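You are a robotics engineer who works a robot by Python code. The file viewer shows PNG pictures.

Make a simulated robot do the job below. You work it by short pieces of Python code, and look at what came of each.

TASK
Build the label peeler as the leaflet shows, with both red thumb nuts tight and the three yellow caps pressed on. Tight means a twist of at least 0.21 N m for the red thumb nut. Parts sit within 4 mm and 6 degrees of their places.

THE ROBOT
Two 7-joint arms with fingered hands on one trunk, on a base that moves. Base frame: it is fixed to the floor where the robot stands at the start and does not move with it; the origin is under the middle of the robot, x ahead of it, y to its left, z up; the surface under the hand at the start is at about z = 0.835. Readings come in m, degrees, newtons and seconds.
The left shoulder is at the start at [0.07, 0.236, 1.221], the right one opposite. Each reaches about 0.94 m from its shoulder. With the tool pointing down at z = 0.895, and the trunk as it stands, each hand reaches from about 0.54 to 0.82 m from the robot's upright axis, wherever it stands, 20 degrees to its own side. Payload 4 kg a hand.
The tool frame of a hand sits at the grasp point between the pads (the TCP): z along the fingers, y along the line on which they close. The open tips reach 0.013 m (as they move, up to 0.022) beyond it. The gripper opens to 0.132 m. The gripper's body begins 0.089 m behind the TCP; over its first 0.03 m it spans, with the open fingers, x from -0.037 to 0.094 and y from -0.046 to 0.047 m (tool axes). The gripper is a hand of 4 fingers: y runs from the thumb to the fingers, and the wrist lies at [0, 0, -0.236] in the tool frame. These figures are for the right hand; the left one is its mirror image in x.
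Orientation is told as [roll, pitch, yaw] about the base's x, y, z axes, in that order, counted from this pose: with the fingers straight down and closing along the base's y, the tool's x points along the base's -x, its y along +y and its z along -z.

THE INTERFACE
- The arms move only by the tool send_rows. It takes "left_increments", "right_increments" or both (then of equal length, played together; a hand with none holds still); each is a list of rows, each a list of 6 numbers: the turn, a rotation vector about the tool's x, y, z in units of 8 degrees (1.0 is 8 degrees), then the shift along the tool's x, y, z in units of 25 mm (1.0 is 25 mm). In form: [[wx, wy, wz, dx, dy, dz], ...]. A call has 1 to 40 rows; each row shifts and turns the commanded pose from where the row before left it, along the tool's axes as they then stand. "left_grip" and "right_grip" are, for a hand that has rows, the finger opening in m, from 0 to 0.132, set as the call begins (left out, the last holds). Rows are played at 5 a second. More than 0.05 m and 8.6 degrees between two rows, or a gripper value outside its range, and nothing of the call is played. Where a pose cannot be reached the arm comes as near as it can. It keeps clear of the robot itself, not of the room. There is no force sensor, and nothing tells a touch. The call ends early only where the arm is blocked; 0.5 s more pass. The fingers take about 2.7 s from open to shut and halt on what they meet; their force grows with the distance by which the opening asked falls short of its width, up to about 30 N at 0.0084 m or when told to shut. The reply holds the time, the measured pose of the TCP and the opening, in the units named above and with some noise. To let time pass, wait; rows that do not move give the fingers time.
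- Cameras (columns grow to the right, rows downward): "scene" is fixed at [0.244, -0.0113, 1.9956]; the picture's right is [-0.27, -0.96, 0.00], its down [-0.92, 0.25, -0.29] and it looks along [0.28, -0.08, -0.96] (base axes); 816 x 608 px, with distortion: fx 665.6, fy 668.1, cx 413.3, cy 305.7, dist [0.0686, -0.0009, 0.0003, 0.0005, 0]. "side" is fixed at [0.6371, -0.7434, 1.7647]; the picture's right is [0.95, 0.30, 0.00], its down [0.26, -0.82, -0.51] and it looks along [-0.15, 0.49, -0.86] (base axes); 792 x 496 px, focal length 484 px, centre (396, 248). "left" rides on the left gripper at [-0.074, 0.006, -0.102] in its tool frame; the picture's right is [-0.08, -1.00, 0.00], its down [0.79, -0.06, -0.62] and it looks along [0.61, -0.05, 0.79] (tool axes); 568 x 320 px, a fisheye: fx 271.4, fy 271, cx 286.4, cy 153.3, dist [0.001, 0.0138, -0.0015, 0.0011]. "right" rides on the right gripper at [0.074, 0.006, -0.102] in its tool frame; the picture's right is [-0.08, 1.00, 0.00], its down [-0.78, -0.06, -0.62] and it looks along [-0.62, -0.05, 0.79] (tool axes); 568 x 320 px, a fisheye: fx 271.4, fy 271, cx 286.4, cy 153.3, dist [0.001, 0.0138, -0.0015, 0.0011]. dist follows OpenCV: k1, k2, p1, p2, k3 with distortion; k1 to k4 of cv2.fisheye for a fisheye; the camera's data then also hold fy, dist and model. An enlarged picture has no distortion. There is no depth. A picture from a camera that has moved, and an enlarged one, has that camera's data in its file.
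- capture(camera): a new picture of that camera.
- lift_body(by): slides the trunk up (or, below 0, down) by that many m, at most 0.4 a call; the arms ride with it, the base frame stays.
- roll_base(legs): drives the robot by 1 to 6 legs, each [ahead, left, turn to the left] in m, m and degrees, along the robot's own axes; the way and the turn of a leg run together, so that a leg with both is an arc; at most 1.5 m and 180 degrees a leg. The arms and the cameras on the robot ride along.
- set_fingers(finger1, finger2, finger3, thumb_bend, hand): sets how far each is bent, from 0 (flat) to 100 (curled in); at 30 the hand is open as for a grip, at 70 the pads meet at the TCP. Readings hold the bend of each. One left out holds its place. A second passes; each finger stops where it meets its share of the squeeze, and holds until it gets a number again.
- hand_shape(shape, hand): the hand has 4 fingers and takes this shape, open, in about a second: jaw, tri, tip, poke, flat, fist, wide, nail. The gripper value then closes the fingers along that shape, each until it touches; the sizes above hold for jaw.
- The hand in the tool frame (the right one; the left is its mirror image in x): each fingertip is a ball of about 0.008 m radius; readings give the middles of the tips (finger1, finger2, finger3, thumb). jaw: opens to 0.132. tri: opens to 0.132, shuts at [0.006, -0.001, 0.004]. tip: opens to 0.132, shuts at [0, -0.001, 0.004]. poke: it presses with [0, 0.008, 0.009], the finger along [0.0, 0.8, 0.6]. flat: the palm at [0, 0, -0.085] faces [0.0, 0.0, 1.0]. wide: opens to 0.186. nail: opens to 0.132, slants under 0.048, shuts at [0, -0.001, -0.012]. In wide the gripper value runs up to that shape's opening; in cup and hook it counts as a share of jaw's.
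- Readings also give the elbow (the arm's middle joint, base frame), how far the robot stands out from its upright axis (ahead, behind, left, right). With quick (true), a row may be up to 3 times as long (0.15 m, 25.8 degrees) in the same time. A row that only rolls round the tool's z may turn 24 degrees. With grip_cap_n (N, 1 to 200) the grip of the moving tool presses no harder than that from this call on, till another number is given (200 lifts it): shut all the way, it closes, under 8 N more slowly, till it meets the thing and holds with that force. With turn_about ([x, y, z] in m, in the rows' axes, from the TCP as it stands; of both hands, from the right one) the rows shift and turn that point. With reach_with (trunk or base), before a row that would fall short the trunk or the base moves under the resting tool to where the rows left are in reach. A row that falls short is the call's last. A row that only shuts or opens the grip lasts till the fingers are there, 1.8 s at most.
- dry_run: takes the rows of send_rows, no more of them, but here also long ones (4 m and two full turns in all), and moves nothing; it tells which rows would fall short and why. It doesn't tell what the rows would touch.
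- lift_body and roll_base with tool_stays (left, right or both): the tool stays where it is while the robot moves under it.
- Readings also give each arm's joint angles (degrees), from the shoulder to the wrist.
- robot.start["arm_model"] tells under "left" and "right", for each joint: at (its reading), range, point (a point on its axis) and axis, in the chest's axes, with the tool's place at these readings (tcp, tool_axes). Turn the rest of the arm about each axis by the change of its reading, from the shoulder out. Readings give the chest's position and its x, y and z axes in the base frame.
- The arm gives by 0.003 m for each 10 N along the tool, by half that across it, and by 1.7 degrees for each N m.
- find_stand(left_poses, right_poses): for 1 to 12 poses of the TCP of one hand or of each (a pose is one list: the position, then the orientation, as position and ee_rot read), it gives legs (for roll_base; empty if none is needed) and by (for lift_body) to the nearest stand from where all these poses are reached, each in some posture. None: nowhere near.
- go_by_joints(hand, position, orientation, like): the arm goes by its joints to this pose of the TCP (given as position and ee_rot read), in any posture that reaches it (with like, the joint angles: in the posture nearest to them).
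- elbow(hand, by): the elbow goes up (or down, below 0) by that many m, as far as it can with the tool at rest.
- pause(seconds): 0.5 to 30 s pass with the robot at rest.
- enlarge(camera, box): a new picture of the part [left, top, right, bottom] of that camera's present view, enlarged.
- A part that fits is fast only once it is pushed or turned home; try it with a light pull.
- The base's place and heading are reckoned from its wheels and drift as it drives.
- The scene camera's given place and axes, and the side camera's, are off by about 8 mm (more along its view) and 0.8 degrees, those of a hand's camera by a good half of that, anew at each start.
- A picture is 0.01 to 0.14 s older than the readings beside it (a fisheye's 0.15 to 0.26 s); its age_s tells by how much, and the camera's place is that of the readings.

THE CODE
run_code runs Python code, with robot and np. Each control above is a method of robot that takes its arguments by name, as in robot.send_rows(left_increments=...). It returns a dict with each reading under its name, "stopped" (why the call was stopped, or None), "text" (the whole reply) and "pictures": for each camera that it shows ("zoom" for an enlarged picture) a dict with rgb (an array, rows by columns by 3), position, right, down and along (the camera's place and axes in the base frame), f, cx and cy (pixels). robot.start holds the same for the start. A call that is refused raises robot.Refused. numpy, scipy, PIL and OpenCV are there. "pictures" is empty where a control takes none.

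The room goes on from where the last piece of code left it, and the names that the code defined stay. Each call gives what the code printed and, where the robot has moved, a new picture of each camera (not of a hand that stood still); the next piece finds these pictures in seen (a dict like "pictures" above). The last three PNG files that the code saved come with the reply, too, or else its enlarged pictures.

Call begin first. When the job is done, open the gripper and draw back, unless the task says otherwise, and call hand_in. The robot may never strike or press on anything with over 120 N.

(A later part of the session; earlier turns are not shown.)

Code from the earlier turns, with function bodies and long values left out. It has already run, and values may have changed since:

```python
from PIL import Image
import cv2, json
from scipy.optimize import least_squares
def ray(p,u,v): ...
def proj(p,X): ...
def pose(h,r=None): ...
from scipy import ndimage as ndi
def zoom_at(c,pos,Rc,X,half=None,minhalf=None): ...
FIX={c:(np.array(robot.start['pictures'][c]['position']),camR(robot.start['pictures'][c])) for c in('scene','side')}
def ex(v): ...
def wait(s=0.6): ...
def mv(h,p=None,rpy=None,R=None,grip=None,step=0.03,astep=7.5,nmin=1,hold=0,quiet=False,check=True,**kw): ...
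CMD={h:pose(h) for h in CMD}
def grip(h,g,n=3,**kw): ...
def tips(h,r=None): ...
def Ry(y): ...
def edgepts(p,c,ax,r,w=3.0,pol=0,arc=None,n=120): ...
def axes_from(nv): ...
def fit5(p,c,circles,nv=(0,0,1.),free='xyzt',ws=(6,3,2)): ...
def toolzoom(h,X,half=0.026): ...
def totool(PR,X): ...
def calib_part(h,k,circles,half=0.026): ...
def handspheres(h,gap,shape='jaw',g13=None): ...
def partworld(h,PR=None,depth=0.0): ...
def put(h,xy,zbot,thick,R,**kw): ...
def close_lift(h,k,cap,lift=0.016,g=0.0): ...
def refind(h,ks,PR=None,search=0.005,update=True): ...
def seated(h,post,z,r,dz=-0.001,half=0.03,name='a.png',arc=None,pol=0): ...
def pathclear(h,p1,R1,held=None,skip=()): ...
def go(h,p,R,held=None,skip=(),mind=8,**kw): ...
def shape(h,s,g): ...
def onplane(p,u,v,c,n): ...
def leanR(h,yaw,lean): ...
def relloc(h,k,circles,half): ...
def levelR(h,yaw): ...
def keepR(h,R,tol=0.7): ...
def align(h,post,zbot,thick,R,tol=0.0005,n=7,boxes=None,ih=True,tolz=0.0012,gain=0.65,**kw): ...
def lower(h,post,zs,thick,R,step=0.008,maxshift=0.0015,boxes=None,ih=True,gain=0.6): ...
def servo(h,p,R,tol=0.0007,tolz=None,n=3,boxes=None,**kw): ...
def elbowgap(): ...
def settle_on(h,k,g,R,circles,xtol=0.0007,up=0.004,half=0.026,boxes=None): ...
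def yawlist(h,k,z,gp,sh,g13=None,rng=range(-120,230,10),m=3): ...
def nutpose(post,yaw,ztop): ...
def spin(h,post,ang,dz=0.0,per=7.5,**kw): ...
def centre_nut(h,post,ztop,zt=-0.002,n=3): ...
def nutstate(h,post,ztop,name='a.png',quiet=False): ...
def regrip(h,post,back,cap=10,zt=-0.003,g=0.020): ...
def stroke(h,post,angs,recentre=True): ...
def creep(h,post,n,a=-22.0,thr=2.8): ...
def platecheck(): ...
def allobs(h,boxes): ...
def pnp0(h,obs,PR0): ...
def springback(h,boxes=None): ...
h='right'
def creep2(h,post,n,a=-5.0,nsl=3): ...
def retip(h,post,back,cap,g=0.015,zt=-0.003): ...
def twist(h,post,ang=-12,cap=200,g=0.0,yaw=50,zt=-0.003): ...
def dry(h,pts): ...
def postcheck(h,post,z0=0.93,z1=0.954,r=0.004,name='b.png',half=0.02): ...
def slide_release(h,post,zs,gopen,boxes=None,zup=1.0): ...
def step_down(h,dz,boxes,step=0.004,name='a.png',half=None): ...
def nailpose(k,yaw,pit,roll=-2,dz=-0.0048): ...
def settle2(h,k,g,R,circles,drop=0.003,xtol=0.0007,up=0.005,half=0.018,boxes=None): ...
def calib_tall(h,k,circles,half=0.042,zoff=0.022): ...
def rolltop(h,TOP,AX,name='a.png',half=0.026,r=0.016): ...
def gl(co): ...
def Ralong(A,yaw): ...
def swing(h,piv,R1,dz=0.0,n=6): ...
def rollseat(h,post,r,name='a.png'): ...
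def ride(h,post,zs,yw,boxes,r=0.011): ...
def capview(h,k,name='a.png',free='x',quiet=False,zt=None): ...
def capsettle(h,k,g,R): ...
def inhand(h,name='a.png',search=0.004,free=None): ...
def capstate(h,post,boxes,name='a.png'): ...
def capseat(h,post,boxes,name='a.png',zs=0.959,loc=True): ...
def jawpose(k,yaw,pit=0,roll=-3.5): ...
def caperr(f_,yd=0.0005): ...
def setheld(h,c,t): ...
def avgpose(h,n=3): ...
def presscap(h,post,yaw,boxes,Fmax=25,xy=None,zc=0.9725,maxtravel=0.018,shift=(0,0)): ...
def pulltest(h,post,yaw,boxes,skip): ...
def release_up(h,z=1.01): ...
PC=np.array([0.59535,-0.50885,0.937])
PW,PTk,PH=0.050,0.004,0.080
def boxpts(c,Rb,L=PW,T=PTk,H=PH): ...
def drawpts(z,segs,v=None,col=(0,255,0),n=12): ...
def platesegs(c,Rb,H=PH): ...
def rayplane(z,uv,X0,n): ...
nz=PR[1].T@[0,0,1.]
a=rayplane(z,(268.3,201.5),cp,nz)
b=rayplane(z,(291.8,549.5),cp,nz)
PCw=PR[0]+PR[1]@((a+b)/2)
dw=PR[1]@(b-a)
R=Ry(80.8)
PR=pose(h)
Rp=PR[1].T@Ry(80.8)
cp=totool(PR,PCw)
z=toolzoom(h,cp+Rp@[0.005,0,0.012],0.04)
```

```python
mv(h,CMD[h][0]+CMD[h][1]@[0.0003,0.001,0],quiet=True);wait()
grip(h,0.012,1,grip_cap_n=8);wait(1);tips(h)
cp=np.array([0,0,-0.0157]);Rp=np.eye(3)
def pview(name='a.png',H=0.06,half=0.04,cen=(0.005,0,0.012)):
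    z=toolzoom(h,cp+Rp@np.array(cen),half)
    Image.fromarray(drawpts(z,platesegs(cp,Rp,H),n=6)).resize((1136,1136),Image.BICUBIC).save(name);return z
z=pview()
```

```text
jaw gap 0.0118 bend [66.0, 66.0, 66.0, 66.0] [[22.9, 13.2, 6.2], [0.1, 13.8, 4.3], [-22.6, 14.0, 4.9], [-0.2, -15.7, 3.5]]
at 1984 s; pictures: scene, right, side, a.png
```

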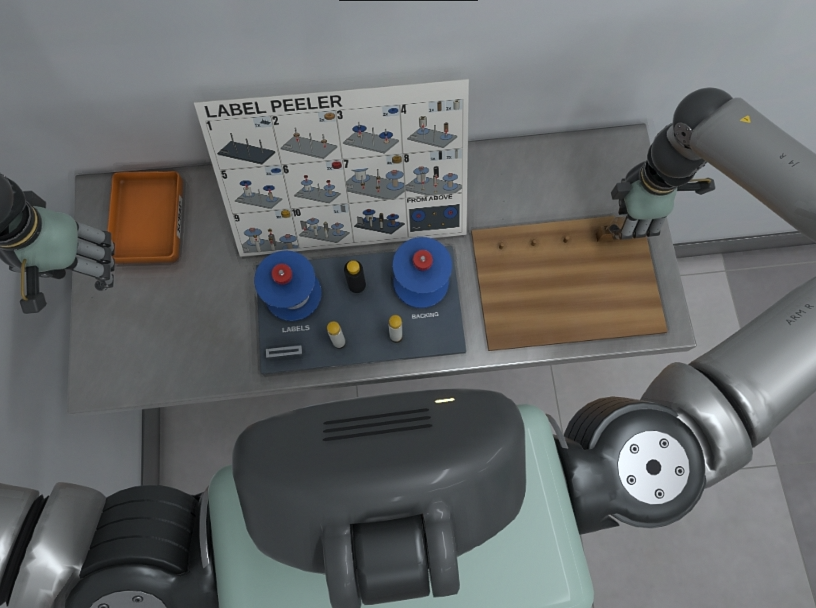

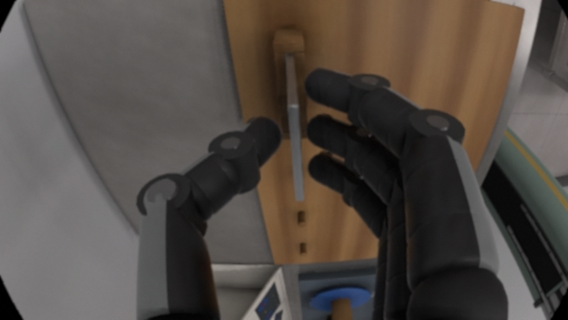

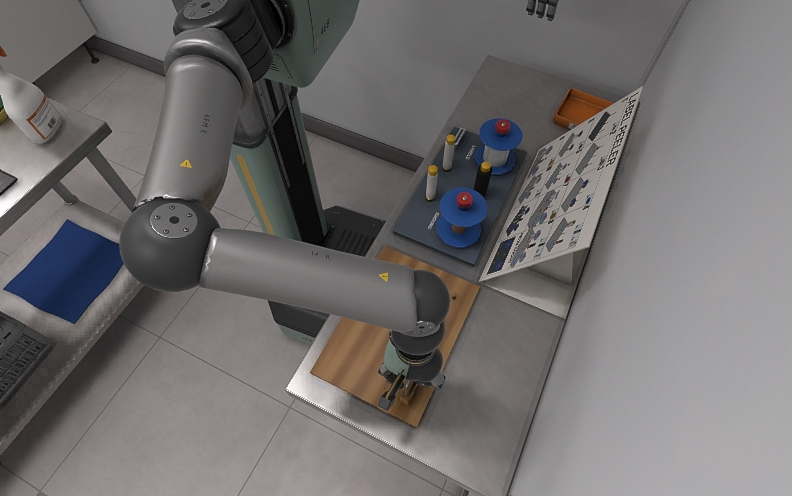

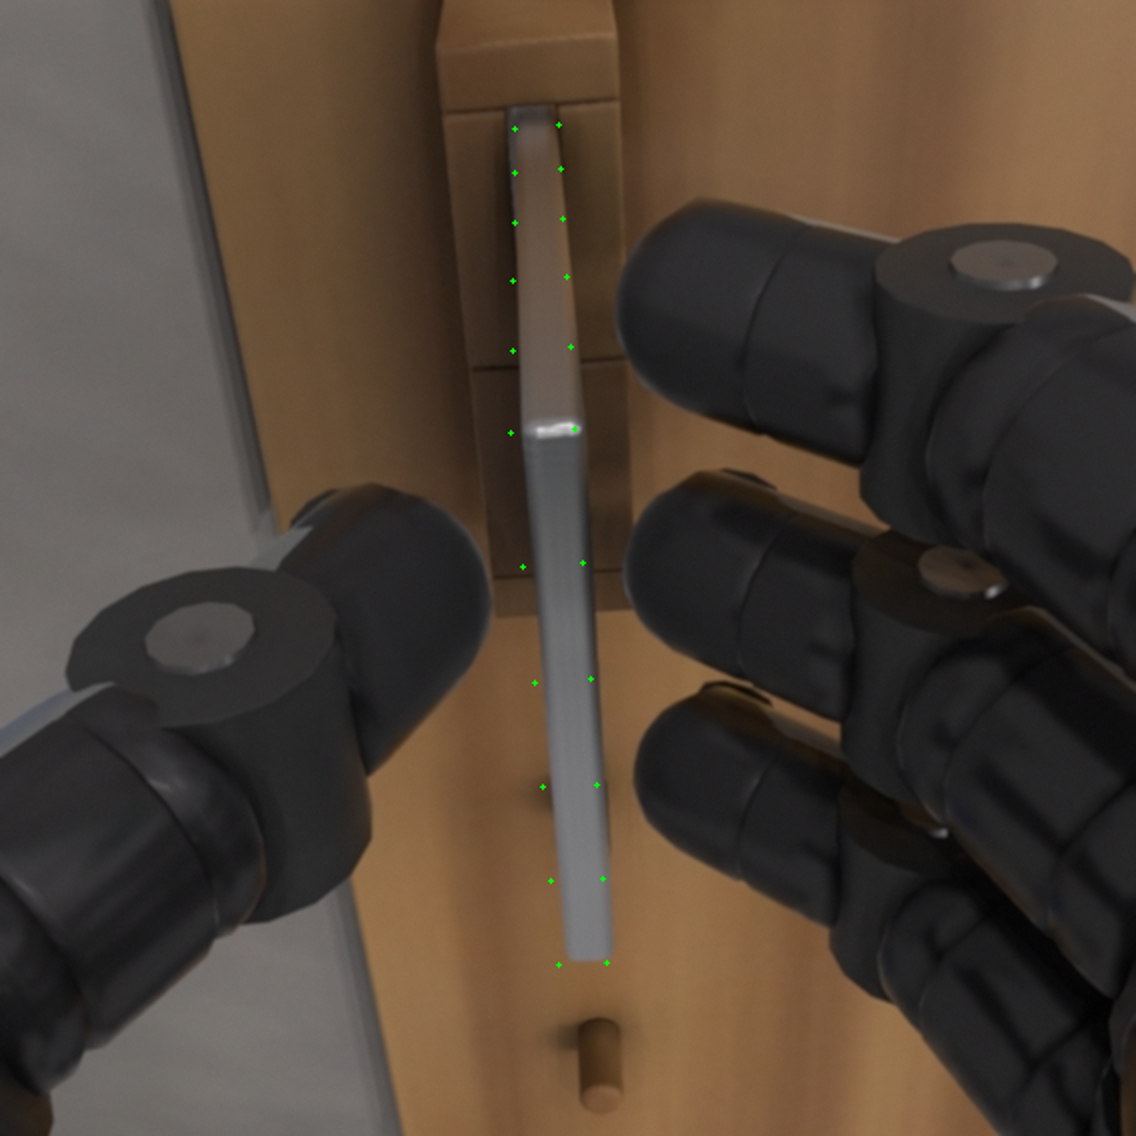

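```python
p_before,_=avgpose(h,3)
grip(h,0.0,1,grip_cap_n=15);wait(1.5);tips(h);p_after,_=avgpose(h,3);print((CMD[h][1].T@(p_after-p_before)*1000).round(2))
z=pview()
```

```text
jaw gap 0.0 bend [70.0, 70.0, 70.0, 70.0] [[23.2, 7.5, 6.6], [-0.3, 7.3, 4.8], [-23.1, 6.9, 5.1], [-0.1, -8.7, 2.8]]
[0.23 0.17 0.3 ]
at 1990 s; pictures: scene, right, side, a.png
```

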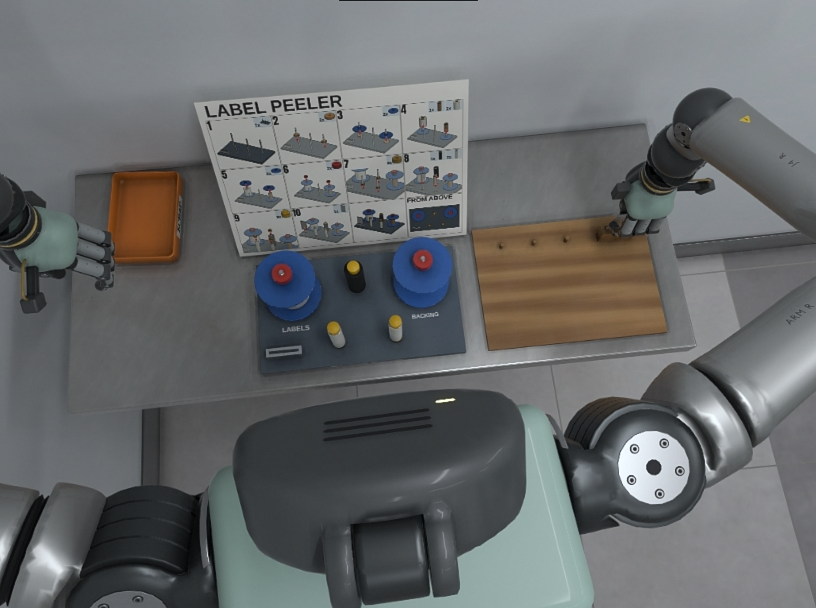

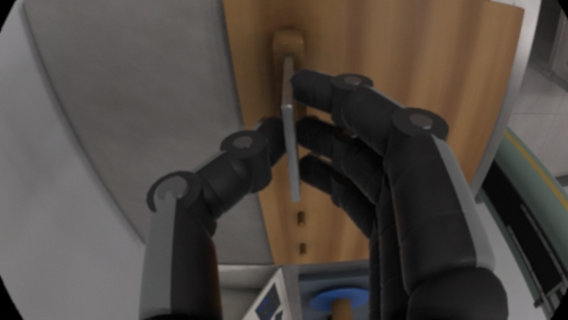

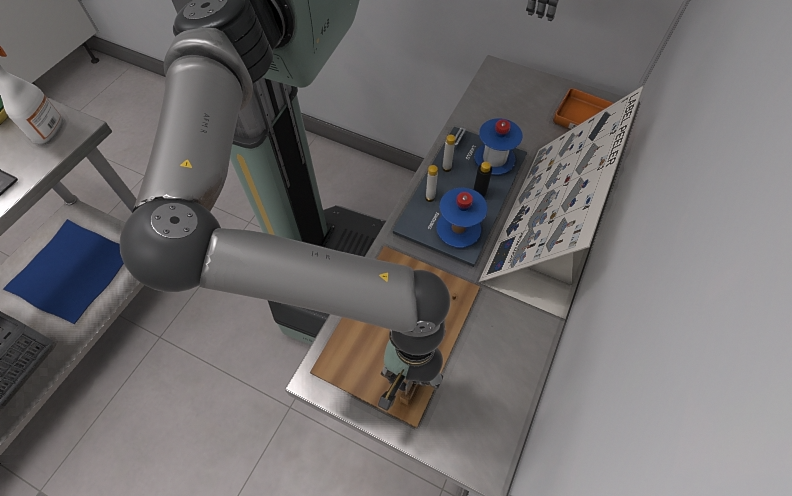

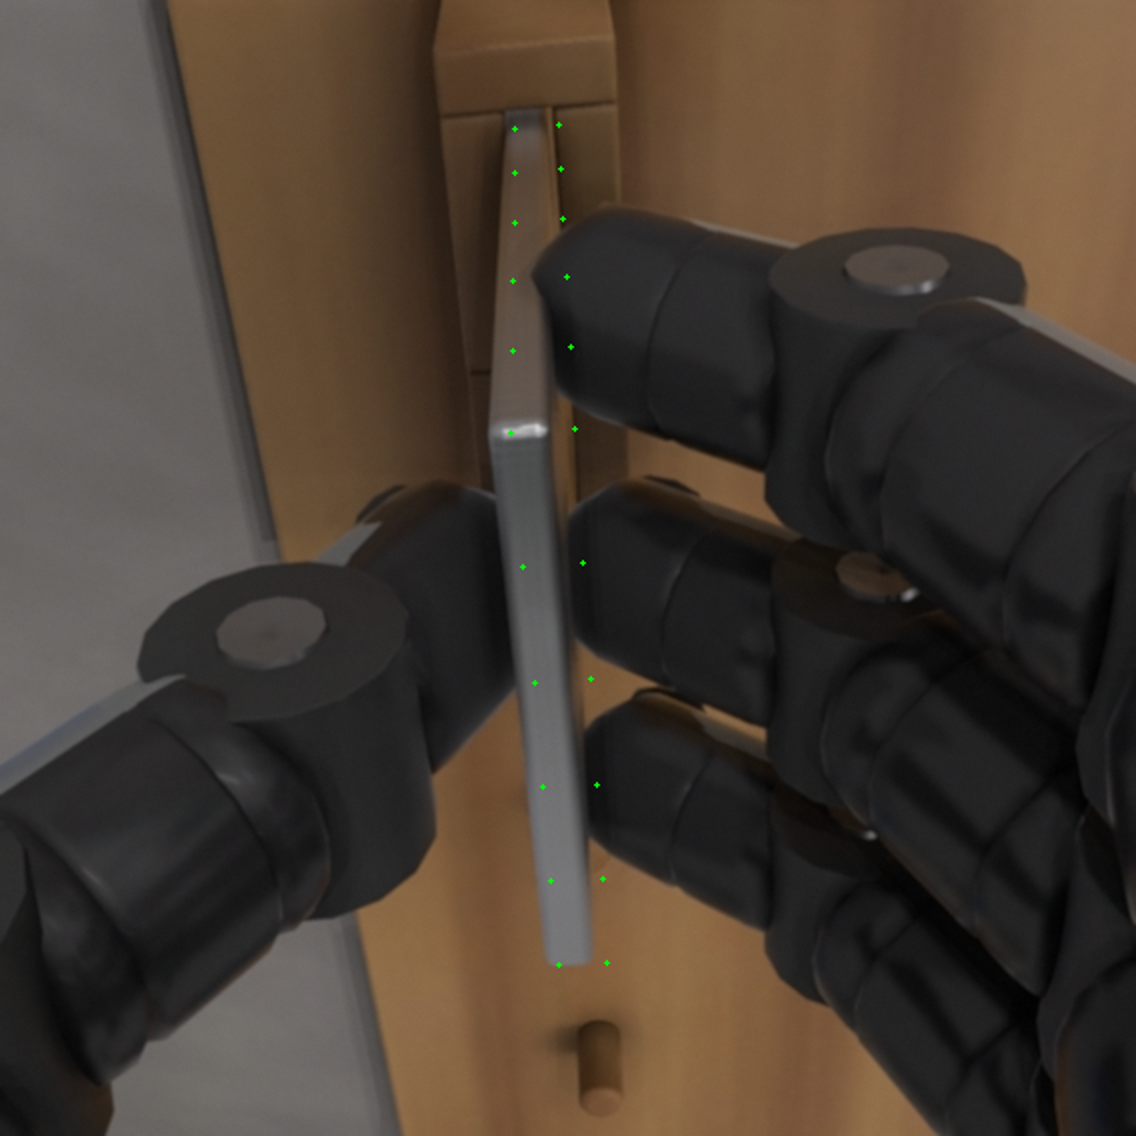

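```python
mv(h,CMD[h][0]+[0,0,0.010],step=0.002,quiet=True);wait(1);tips(h);p_,_=avgpose(h,2);print((p_-p_after)*1000)
z=pview()
```

```text
jaw gap 0.0003 bend [70.0, 70.0, 70.0, 70.0] [[23.0, 6.7, 4.8], [-0.3, 7.3, 4.8], [-23.1, 6.9, 5.1], [-0.1, -8.7, 2.8]]
[-0.5 -1.4 10.8]
at 1993 s; pictures: scene, right, side, a.png
```

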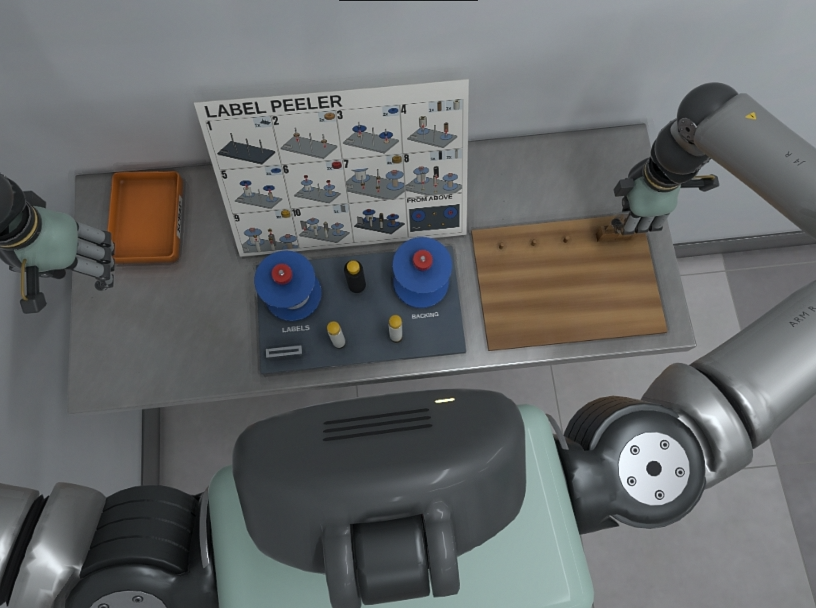

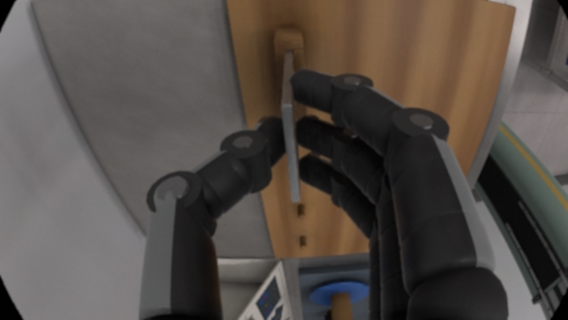

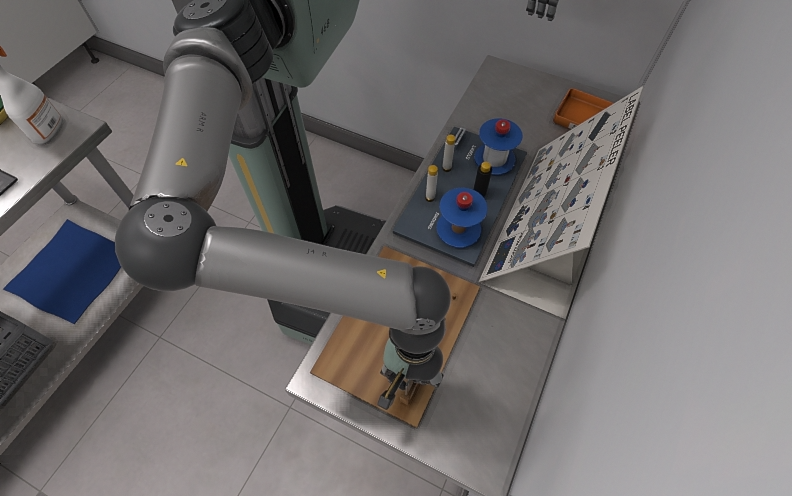

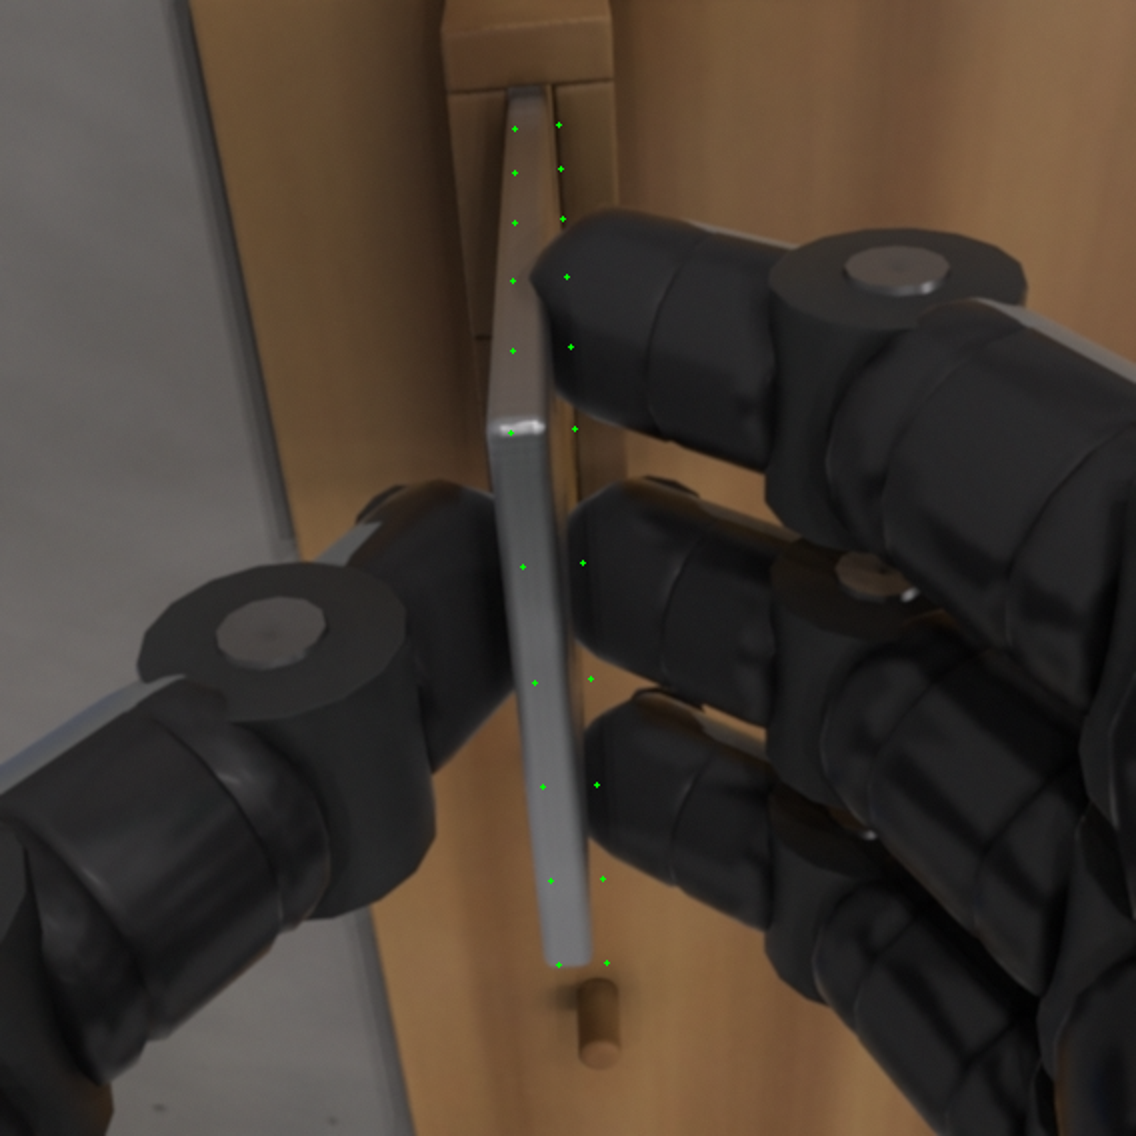

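```python
mv(h,CMD[h][0]+[0,0,0.035],step=0.003,quiet=True);wait(2);tips(h)
z=pview(H=0.08,half=0.043,cen=(0.008,0,0.016))
PR=pose(h);z2=zoom_at('side',*FIX['side'],PR[0]-[0,0,0.03],half=0.06)
Image.fromarray(drawpts(z2,platesegs(PR[0]+PR[1]@cp,PR[1]@Rp,0.08),n=6)).save('b.png')
z3=zoom_at('scene',*FIX['scene'],PR[0]-[0,0,0.03],half=0.06)
Image.fromarray(drawpts(z3,platesegs(PR[0]+PR[1]@cp,PR[1]@Rp,0.08),n=6)).save('c.png')
```

```text
jaw gap 0.0001 bend [71.0, 70.0, 70.0, 70.0] [[23.0, 6.7, 4.8], [-0.3, 7.3, 4.8], [-22.8, 8.4, 5.4], [-0.1, -8.7, 2.8]]
at 1998 s; pictures: scene, right, side, a.png, b.png, c.png
```

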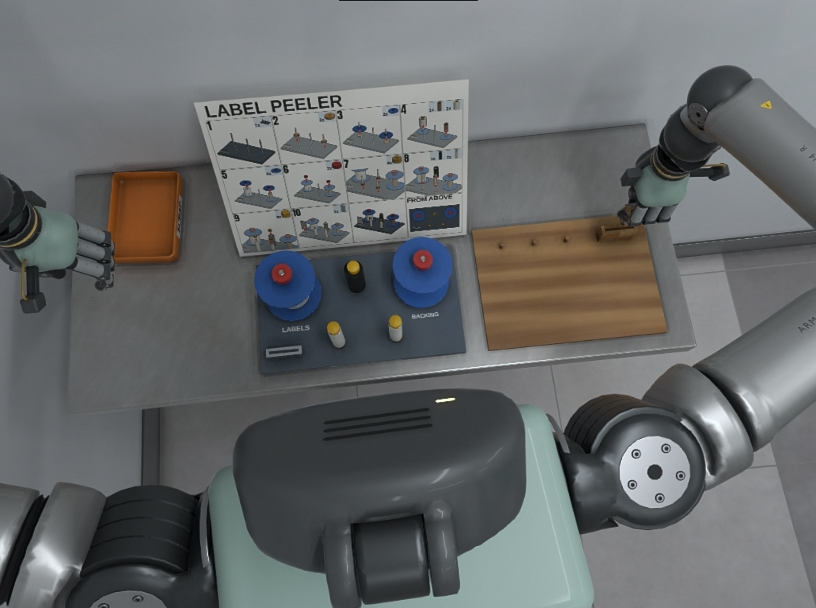

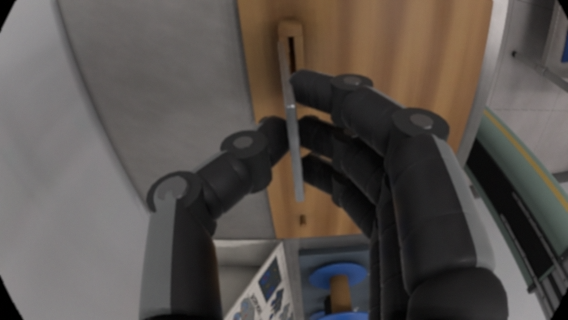

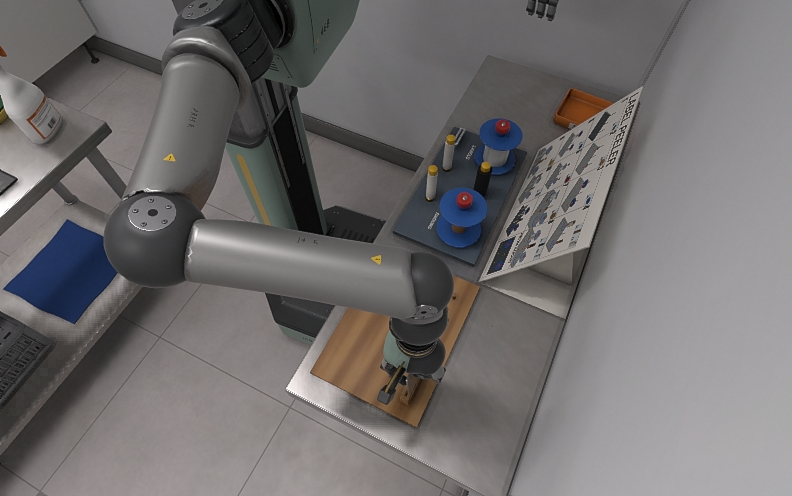

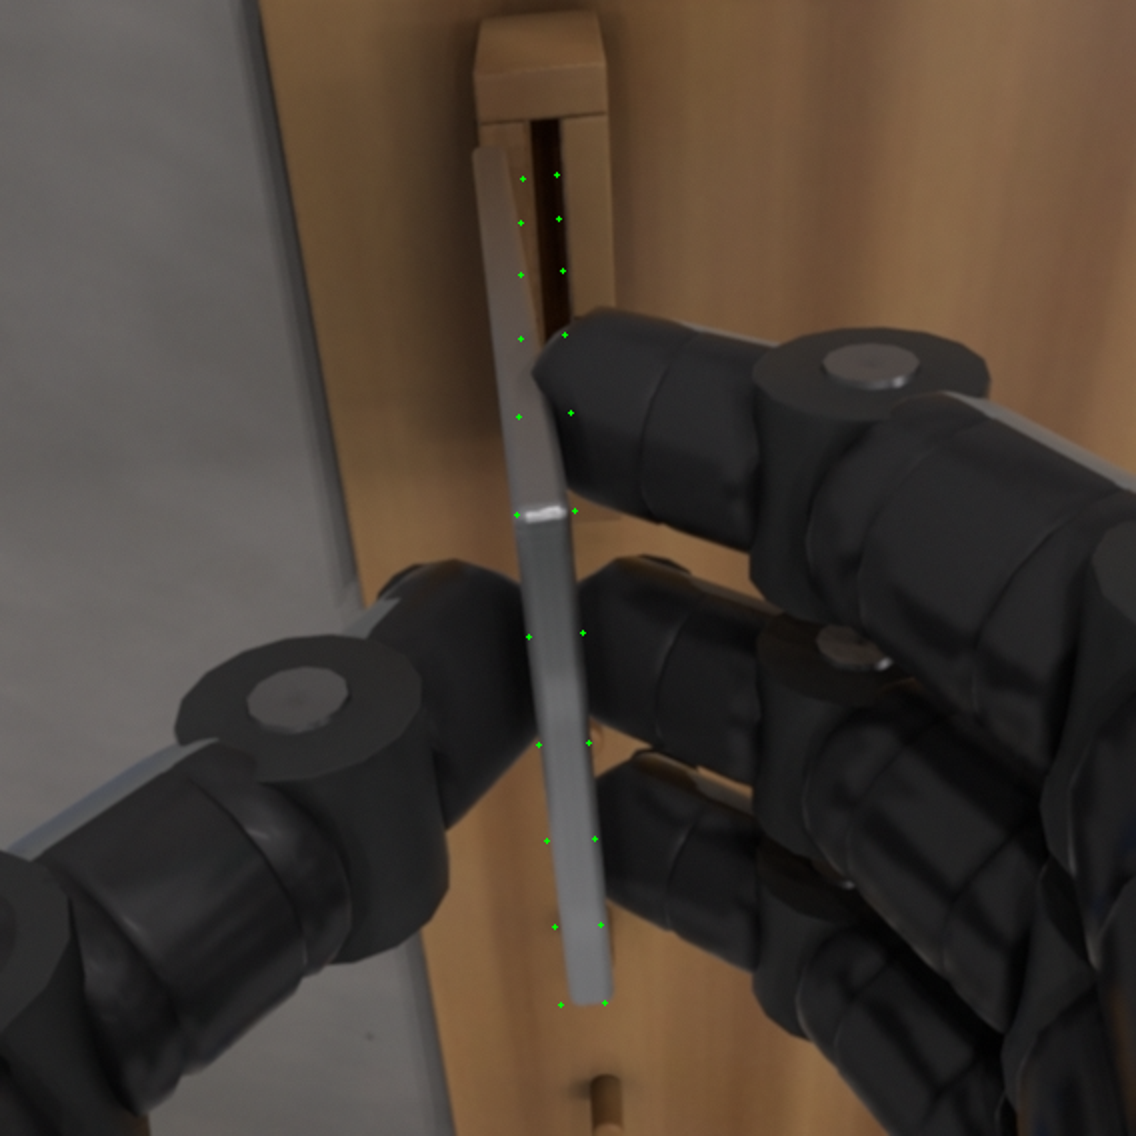

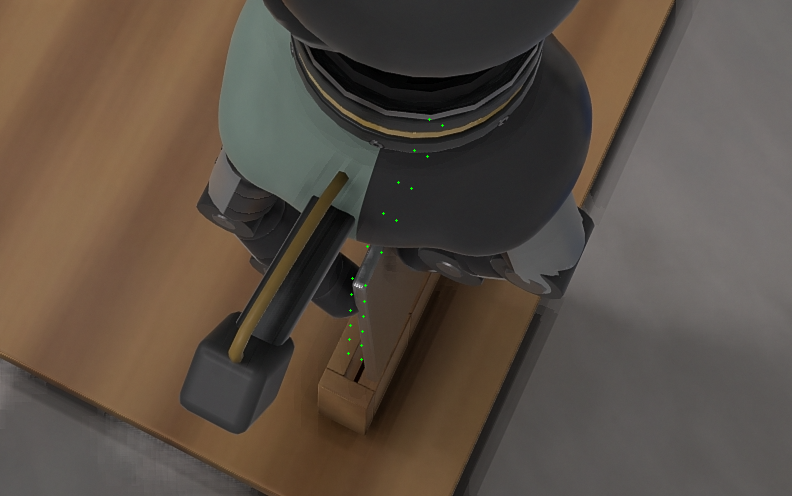

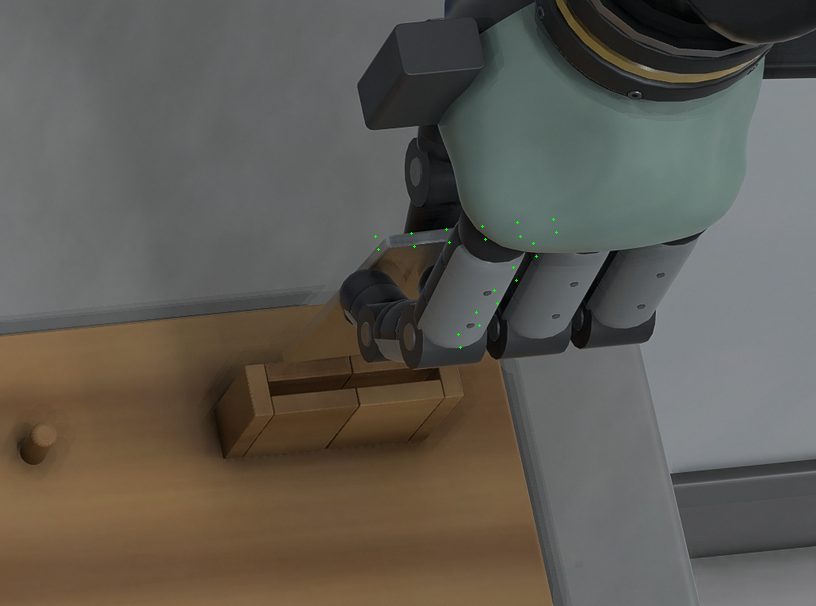

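```python
PH=0.090;RB=0.0006
def segedge(z,a,b,out,w,pol=0,n=30,im=None,off=0.0):
    """edge points near the projected segment a-b; out = 3D direction that is 'outward'"""
    X=a+np.linspace(0,1,n)[:,None]*(b-a);uv=proj(z,X);t=uv[-1]-uv[0];t/=np.linalg.norm(t);nr=np.array([t[1],-t[0]])
    nr*=np.sign((proj(z,X[n//2]+1e-4*out)-uv[n//2])@nr)
    uv=uv+nr*(off*z['f']/((X-z['position'])@z['along']))[:,None]
    o=np.arange(-w-1,w+1.01,0.25);q=uv[:,None]+o[None,:,None]*nr
    V=np.stack([ndi.map_coordinates(im[...,k_],[q[...,1],q[...,0]],order=3,mode='nearest') for k_ in range(3)],-1)
    G=np.gradient(V,axis=1);Rr=np.linalg.norm(G,axis=-1) if pol==0 else pol*G.mean(-1)
    Rr=Rr[:,4:-4];kk=Rr.argmax(1);st=Rr.max(1);H_,W_=im.shape[:2]
    ok=(kk>0)&(kk<Rr.shape[1]-1)&(st>0.15)&(uv[:,0]>3)&(uv[:,0]<W_-4)&(uv[:,1]>3)&(uv[:,1]<H_-4)
    return q[np.arange(n),kk+4][ok]
def segfit(pics,model,y0,prior,ws=(6,4,2.5,2),sig=1.0):
    """model(y)-> list of (picture index,a,b,out,pol,n,off,weight)"""
    ims=[ndi.gaussian_filter(z['rgb'].astype(np.float32),(sig,sig,0)) for z in pics];y=np.array(y0,float);y0=y.copy()
    for w in ws:
        S=model(y);E=[segedge(pics[s[0]],s[1],s[2],s[3],w,s[4],s[5],ims[s[0]],s[6]) for s in S]
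        def res(y,split=False):
            o_=[]
            for s,e in zip(model(y),E):
                z=pics[s[0]];A,B=proj(z,s[1]),proj(z,s[2]);t=(B-A)/np.linalg.norm(B-A);nr=np.array([t[1],-t[0]]);m=(s[1]+s[2])/2
                nr*=np.sign((proj(z,m+1e-4*s[3])-proj(z,m))@nr);lam=np.clip((e-A)@t/np.linalg.norm(B-A),0,1)
                iz=(1-lam)/((s[1]-z['position'])@z['along'])+lam/((s[2]-z['position'])@z['along'])
                o_.append(((e-A)@nr-s[6]*z['f']*iz)*s[7])
            return o_ if split else np.concatenate(o_+[(y-y0)/prior*0.5])
        so=least_squares(res,y,loss='cauchy',f_scale=0.6,x_scale=prior);y=so.x
    vis=[z['rgb'].copy() for z in pics];vis=[np.array(Image.fromarray(v).resize((v.shape[1]*2,v.shape[0]*2),Image.BICUBIC)) for v in vis]
    rr=res(y,True)
    for s,e,r_ in zip(model(y),E,rr):
        for u,ri in zip(e,r_): cv2.circle(vis[s[0]],(int(round(2*u[0]+.5)),int(round(2*u[1]+.5))),1,(0,255,0) if abs(ri/s[7])<0.8 else (255,0,0),-1)
    J=so.jac;sd=np.sqrt(np.diag(np.linalg.inv(J.T@J+1e-12*np.eye(len(y)))))*0.5
    return y,sd,[(int((abs(r_/s[7])<0.8).sum()),s[5]) for r_,s in zip(rr,S)],vis
PL_=dict(c=np.array([0,0.0,-0.0157]),w=np.radians([3.9,0,-0.8]))
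def plmodel(y):
    c=y[:3];Rb=ex(y[3:6]);H=y[6];T=y[7];P=lambda a,b,d:c+Rb@np.array([a,b,d]);L=PW/2-RB;t=T/2-RB;X,Y,Z=Rb.T
    return [(0,P(L-.002,-t,RB),P(-L+.002,-t,RB),-Y,0,40,RB,1),(0,P(L-.002,t,RB),P(-L+.002,t,RB),Y,0,40,RB,1),
            (0,P(L,-t,0.003),P(L,-t,H-.003),-Y,0,50,RB,1),(0,P(L,t,0.034),P(L,t,H-.003),Y,0,30,RB,1),
            (0,P(-L,-0.001,RB),P(-L,0.001,RB),-X,0,8,RB,1),(0,P(L,-0.001,H-RB),P(L,0.001,H-RB),X,0,8,RB,1)]
def plfit(name='a.png',ws=(6,4,2.5,2),free=(1e-3,2e-3,3e-4,0.05,0.003,0.03,1e-5,1e-5),quiet=False):
    y0=np.r_[PL_['c'],PL_['w'],PH,PTk];z=toolzoom(h,[0.009,0,0.001],0.043)
    y,sd,inl,vis=segfit([z],plmodel,y0,np.array(free),ws=ws)
    B0=PL_['c']+ex(PL_['w'])@[0.025,0,PH];PL_['c']=y[:3];PL_['w']=y[3:6];B=PL_['c']+ex(PL_['w'])@[0.025,0,PH];PL_['z']=z
    print(' plate top',(y[:3]*1000).round(2),'rot',np.degrees(y[3:6]).round(2),'H,T',(y[6:]*1000).round(2),'near bottom',(B*1000).round(2),'moved',((B-B0)*1000).round(2),inl)
    Image.fromarray(vis[0]).save(name);return y
y=plfit('b.png',ws=(10,6,4,2.5,2),free=(1e-3,2e-3,3e-4,0.05,0.003,0.03,5e-3,1e-3))
wait(5)
y=plfit(free=(1e-3,2e-3,3e-4,0.05,0.003,0.03,5e-3,1e-3))
```

```text
plate top [  1.91   0.3  -17.88] rot [ 3.59  0.05 -1.35] H,T [90.59  3.94] near bottom [26.92 -5.93 71.9 ] moved [ 1.97  0.54 -2.18] [(38, 40), (27, 40), (50, 50), (30, 30), (8, 8), (8, 8)]
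 plate top [  2.08   0.39 -17.95] rot [ 3.83 -0.02 -1.91] H,T [88.61  4.16] near bottom [26.93 -6.46 71.83] moved [ 0.   -0.53 -0.07] [(21, 40), (21, 40), (48, 50), (18, 30), (8, 8), (8, 8)]
at 2003 s; pictures: scene, side, b.png, a.png
```

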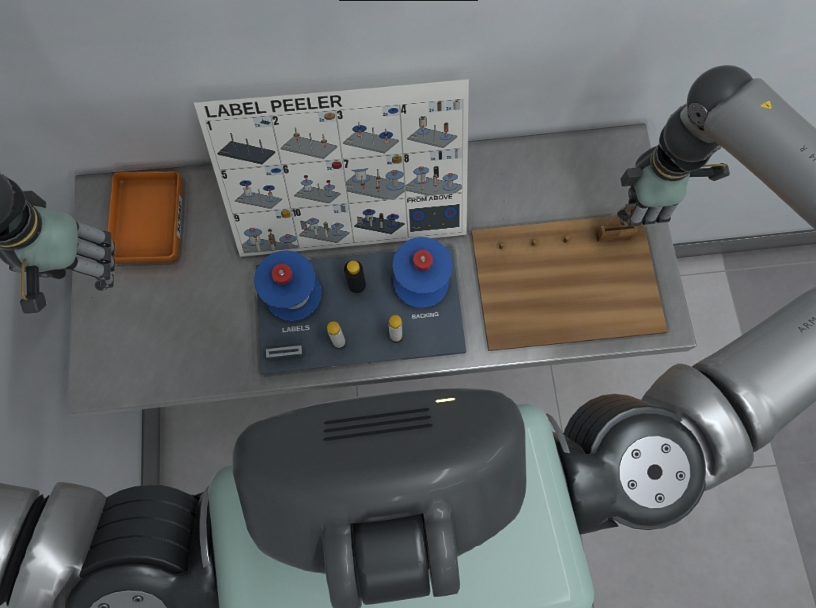

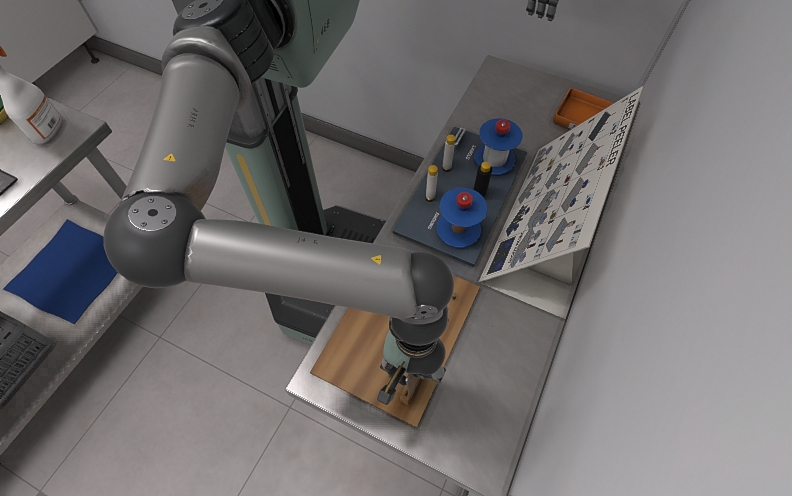

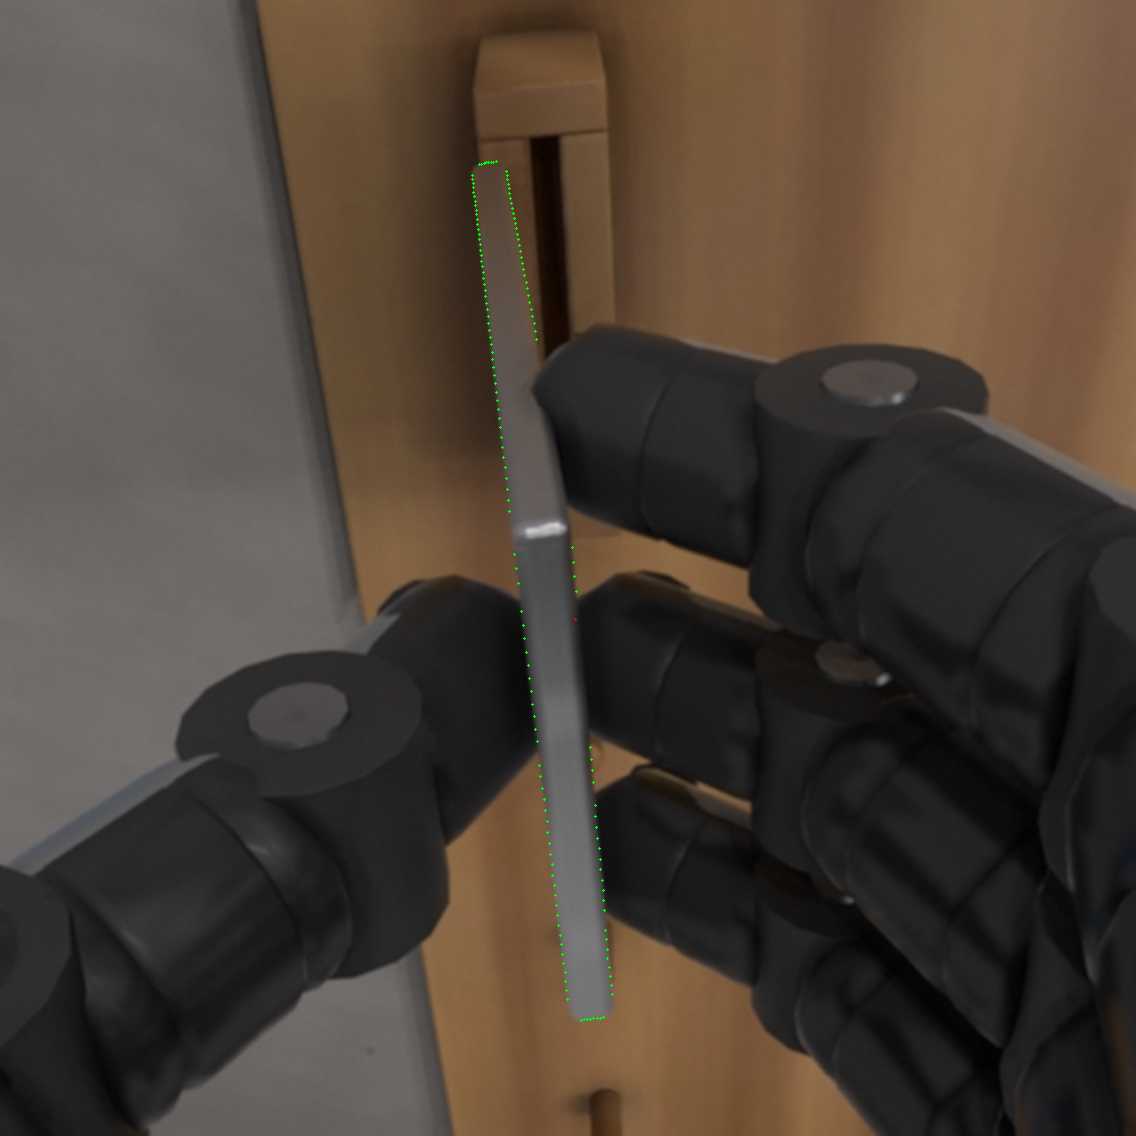

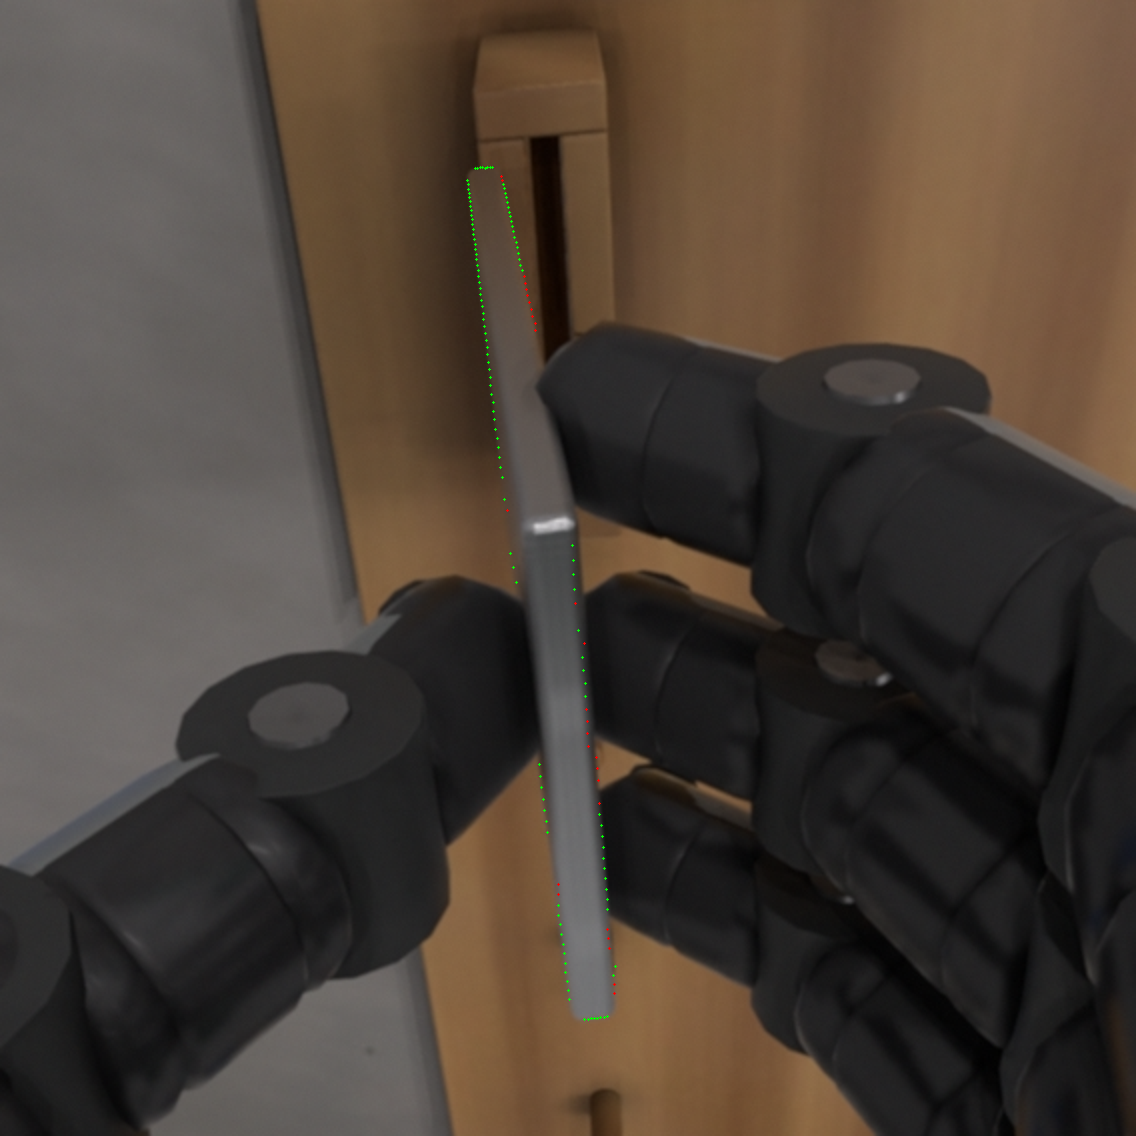

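```python
_segedge0=segedge
def segedge(z,a,b,out,w,pol=0,n=30,im=None,off=0.0):
    if pol!='ridge': return _segedge0(z,a,b,out,w,pol,n,im,off)
    X=a+np.linspace(0,1,n)[:,None]*(b-a);uv=proj(z,X);t=uv[-1]-uv[0];t/=np.linalg.norm(t);nr=np.array([t[1],-t[0]])
    o=np.arange(-w-3,w+3.01,0.25);q=uv[:,None]+o[None,:,None]*nr
    V=ndi.map_coordinates(im.mean(-1),[q[...,1],q[...,0]],order=3,mode='nearest');D2=(2*V[:,12:-12]-V[:,:-24]-V[:,24:])
    kk=D2.argmax(1);ok=(kk>0)&(kk<D2.shape[1]-1)&(D2.max(1)>4)
    return q[np.arange(n),kk+12][ok]
def plmodel(y):
    c=y[:3];Rb=ex(y[3:6]);H=y[6];T=y[7];P=lambda a,b,d:c+Rb@np.array([a,b,d]);L=PW/2-RB;t=T/2-RB;X,Y,Z=Rb.T;S=[]
    for s in(-1,1):
        if s*PL_['ycam']>t:   # this broad face is seen: silhouette = its bottom and far edges
            S+=[(0,P(L-.002,s*t,H-RB),P(-L+.002,s*t,H-RB),s*Y,0,40,RB,1),(0,P(-L,s*t,0.002),P(-L,s*t,H-.003),s*Y,0,40,RB,1)]
        else:
            S+=[(0,P(L-.002,s*t,RB),P(-L+.002,s*t,RB),s*Y,0,40,RB,1),(0,P(L,s*t,0.003 if s<0 else 0.034),P(L,s*t,H-.003),s*Y,0,40,RB,1)]
    return S+[(0,P(-L,-0.001,RB),P(-L,0.001,RB),-X,0,8,RB,1),(0,P(L,-0.001,H-RB),P(L,0.001,H-RB),X,0,8,RB,1),(0,P(L+.0003,-0.0008,.0003),P(L+.0003,0.0008,.0003),X,'ridge',8,0,0.7)]
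def plfit(name='a.png',ws=(6,4,2.5,2),free=(2e-3,2e-3,2e-3,0.05,0.02,0.03,1e-5,1e-5),quiet=False):
    z=toolzoom(h,[0.009,0,0.001],0.043);B0=PL_['c']+ex(PL_['w'])@[0.025,0,PH]
    for it in range(2):
        y0=np.r_[PL_['c'],PL_['w'],PH,PTk];PL_['ycam']=(ex(PL_['w']).T@(z['position']-PL_['c']))[1]
        y,sd,inl,vis=segfit([z],plmodel,y0,np.array(free),ws=ws if it==0 else (3,2));PL_['c']=y[:3];PL_['w']=y[3:6]
    B=PL_['c']+ex(PL_['w'])@[0.025,0,PH];PL_['z']=z
    print(' plate top',(y[:3]*1000).round(2),'rot',np.degrees(y[3:6]).round(2),'near bottom',(B*1000).round(2),'moved',((B-B0)*1000).round(2),'ycam %.1f'%(PL_['ycam']*1000),[i[0] for i in inl])
    Image.fromarray(vis[0]).save(name);return y
PL_.update(c=np.array([0.0003,0.0007,-0.0157]),w=np.radians([4.4,-0.3,-0.8]))
y=plfit('a.png')
```

```text
plate top [  1.38   0.66 -17.38] rot [ 4.3   0.1  -1.04] near bottom [26.48 -6.54 72.3 ] moved [ 1.7   0.02 -1.85] ycam -3.5 [39, 18, 25, 38, 8, 8, 7]
at 2003 s; pictures: a.png
```

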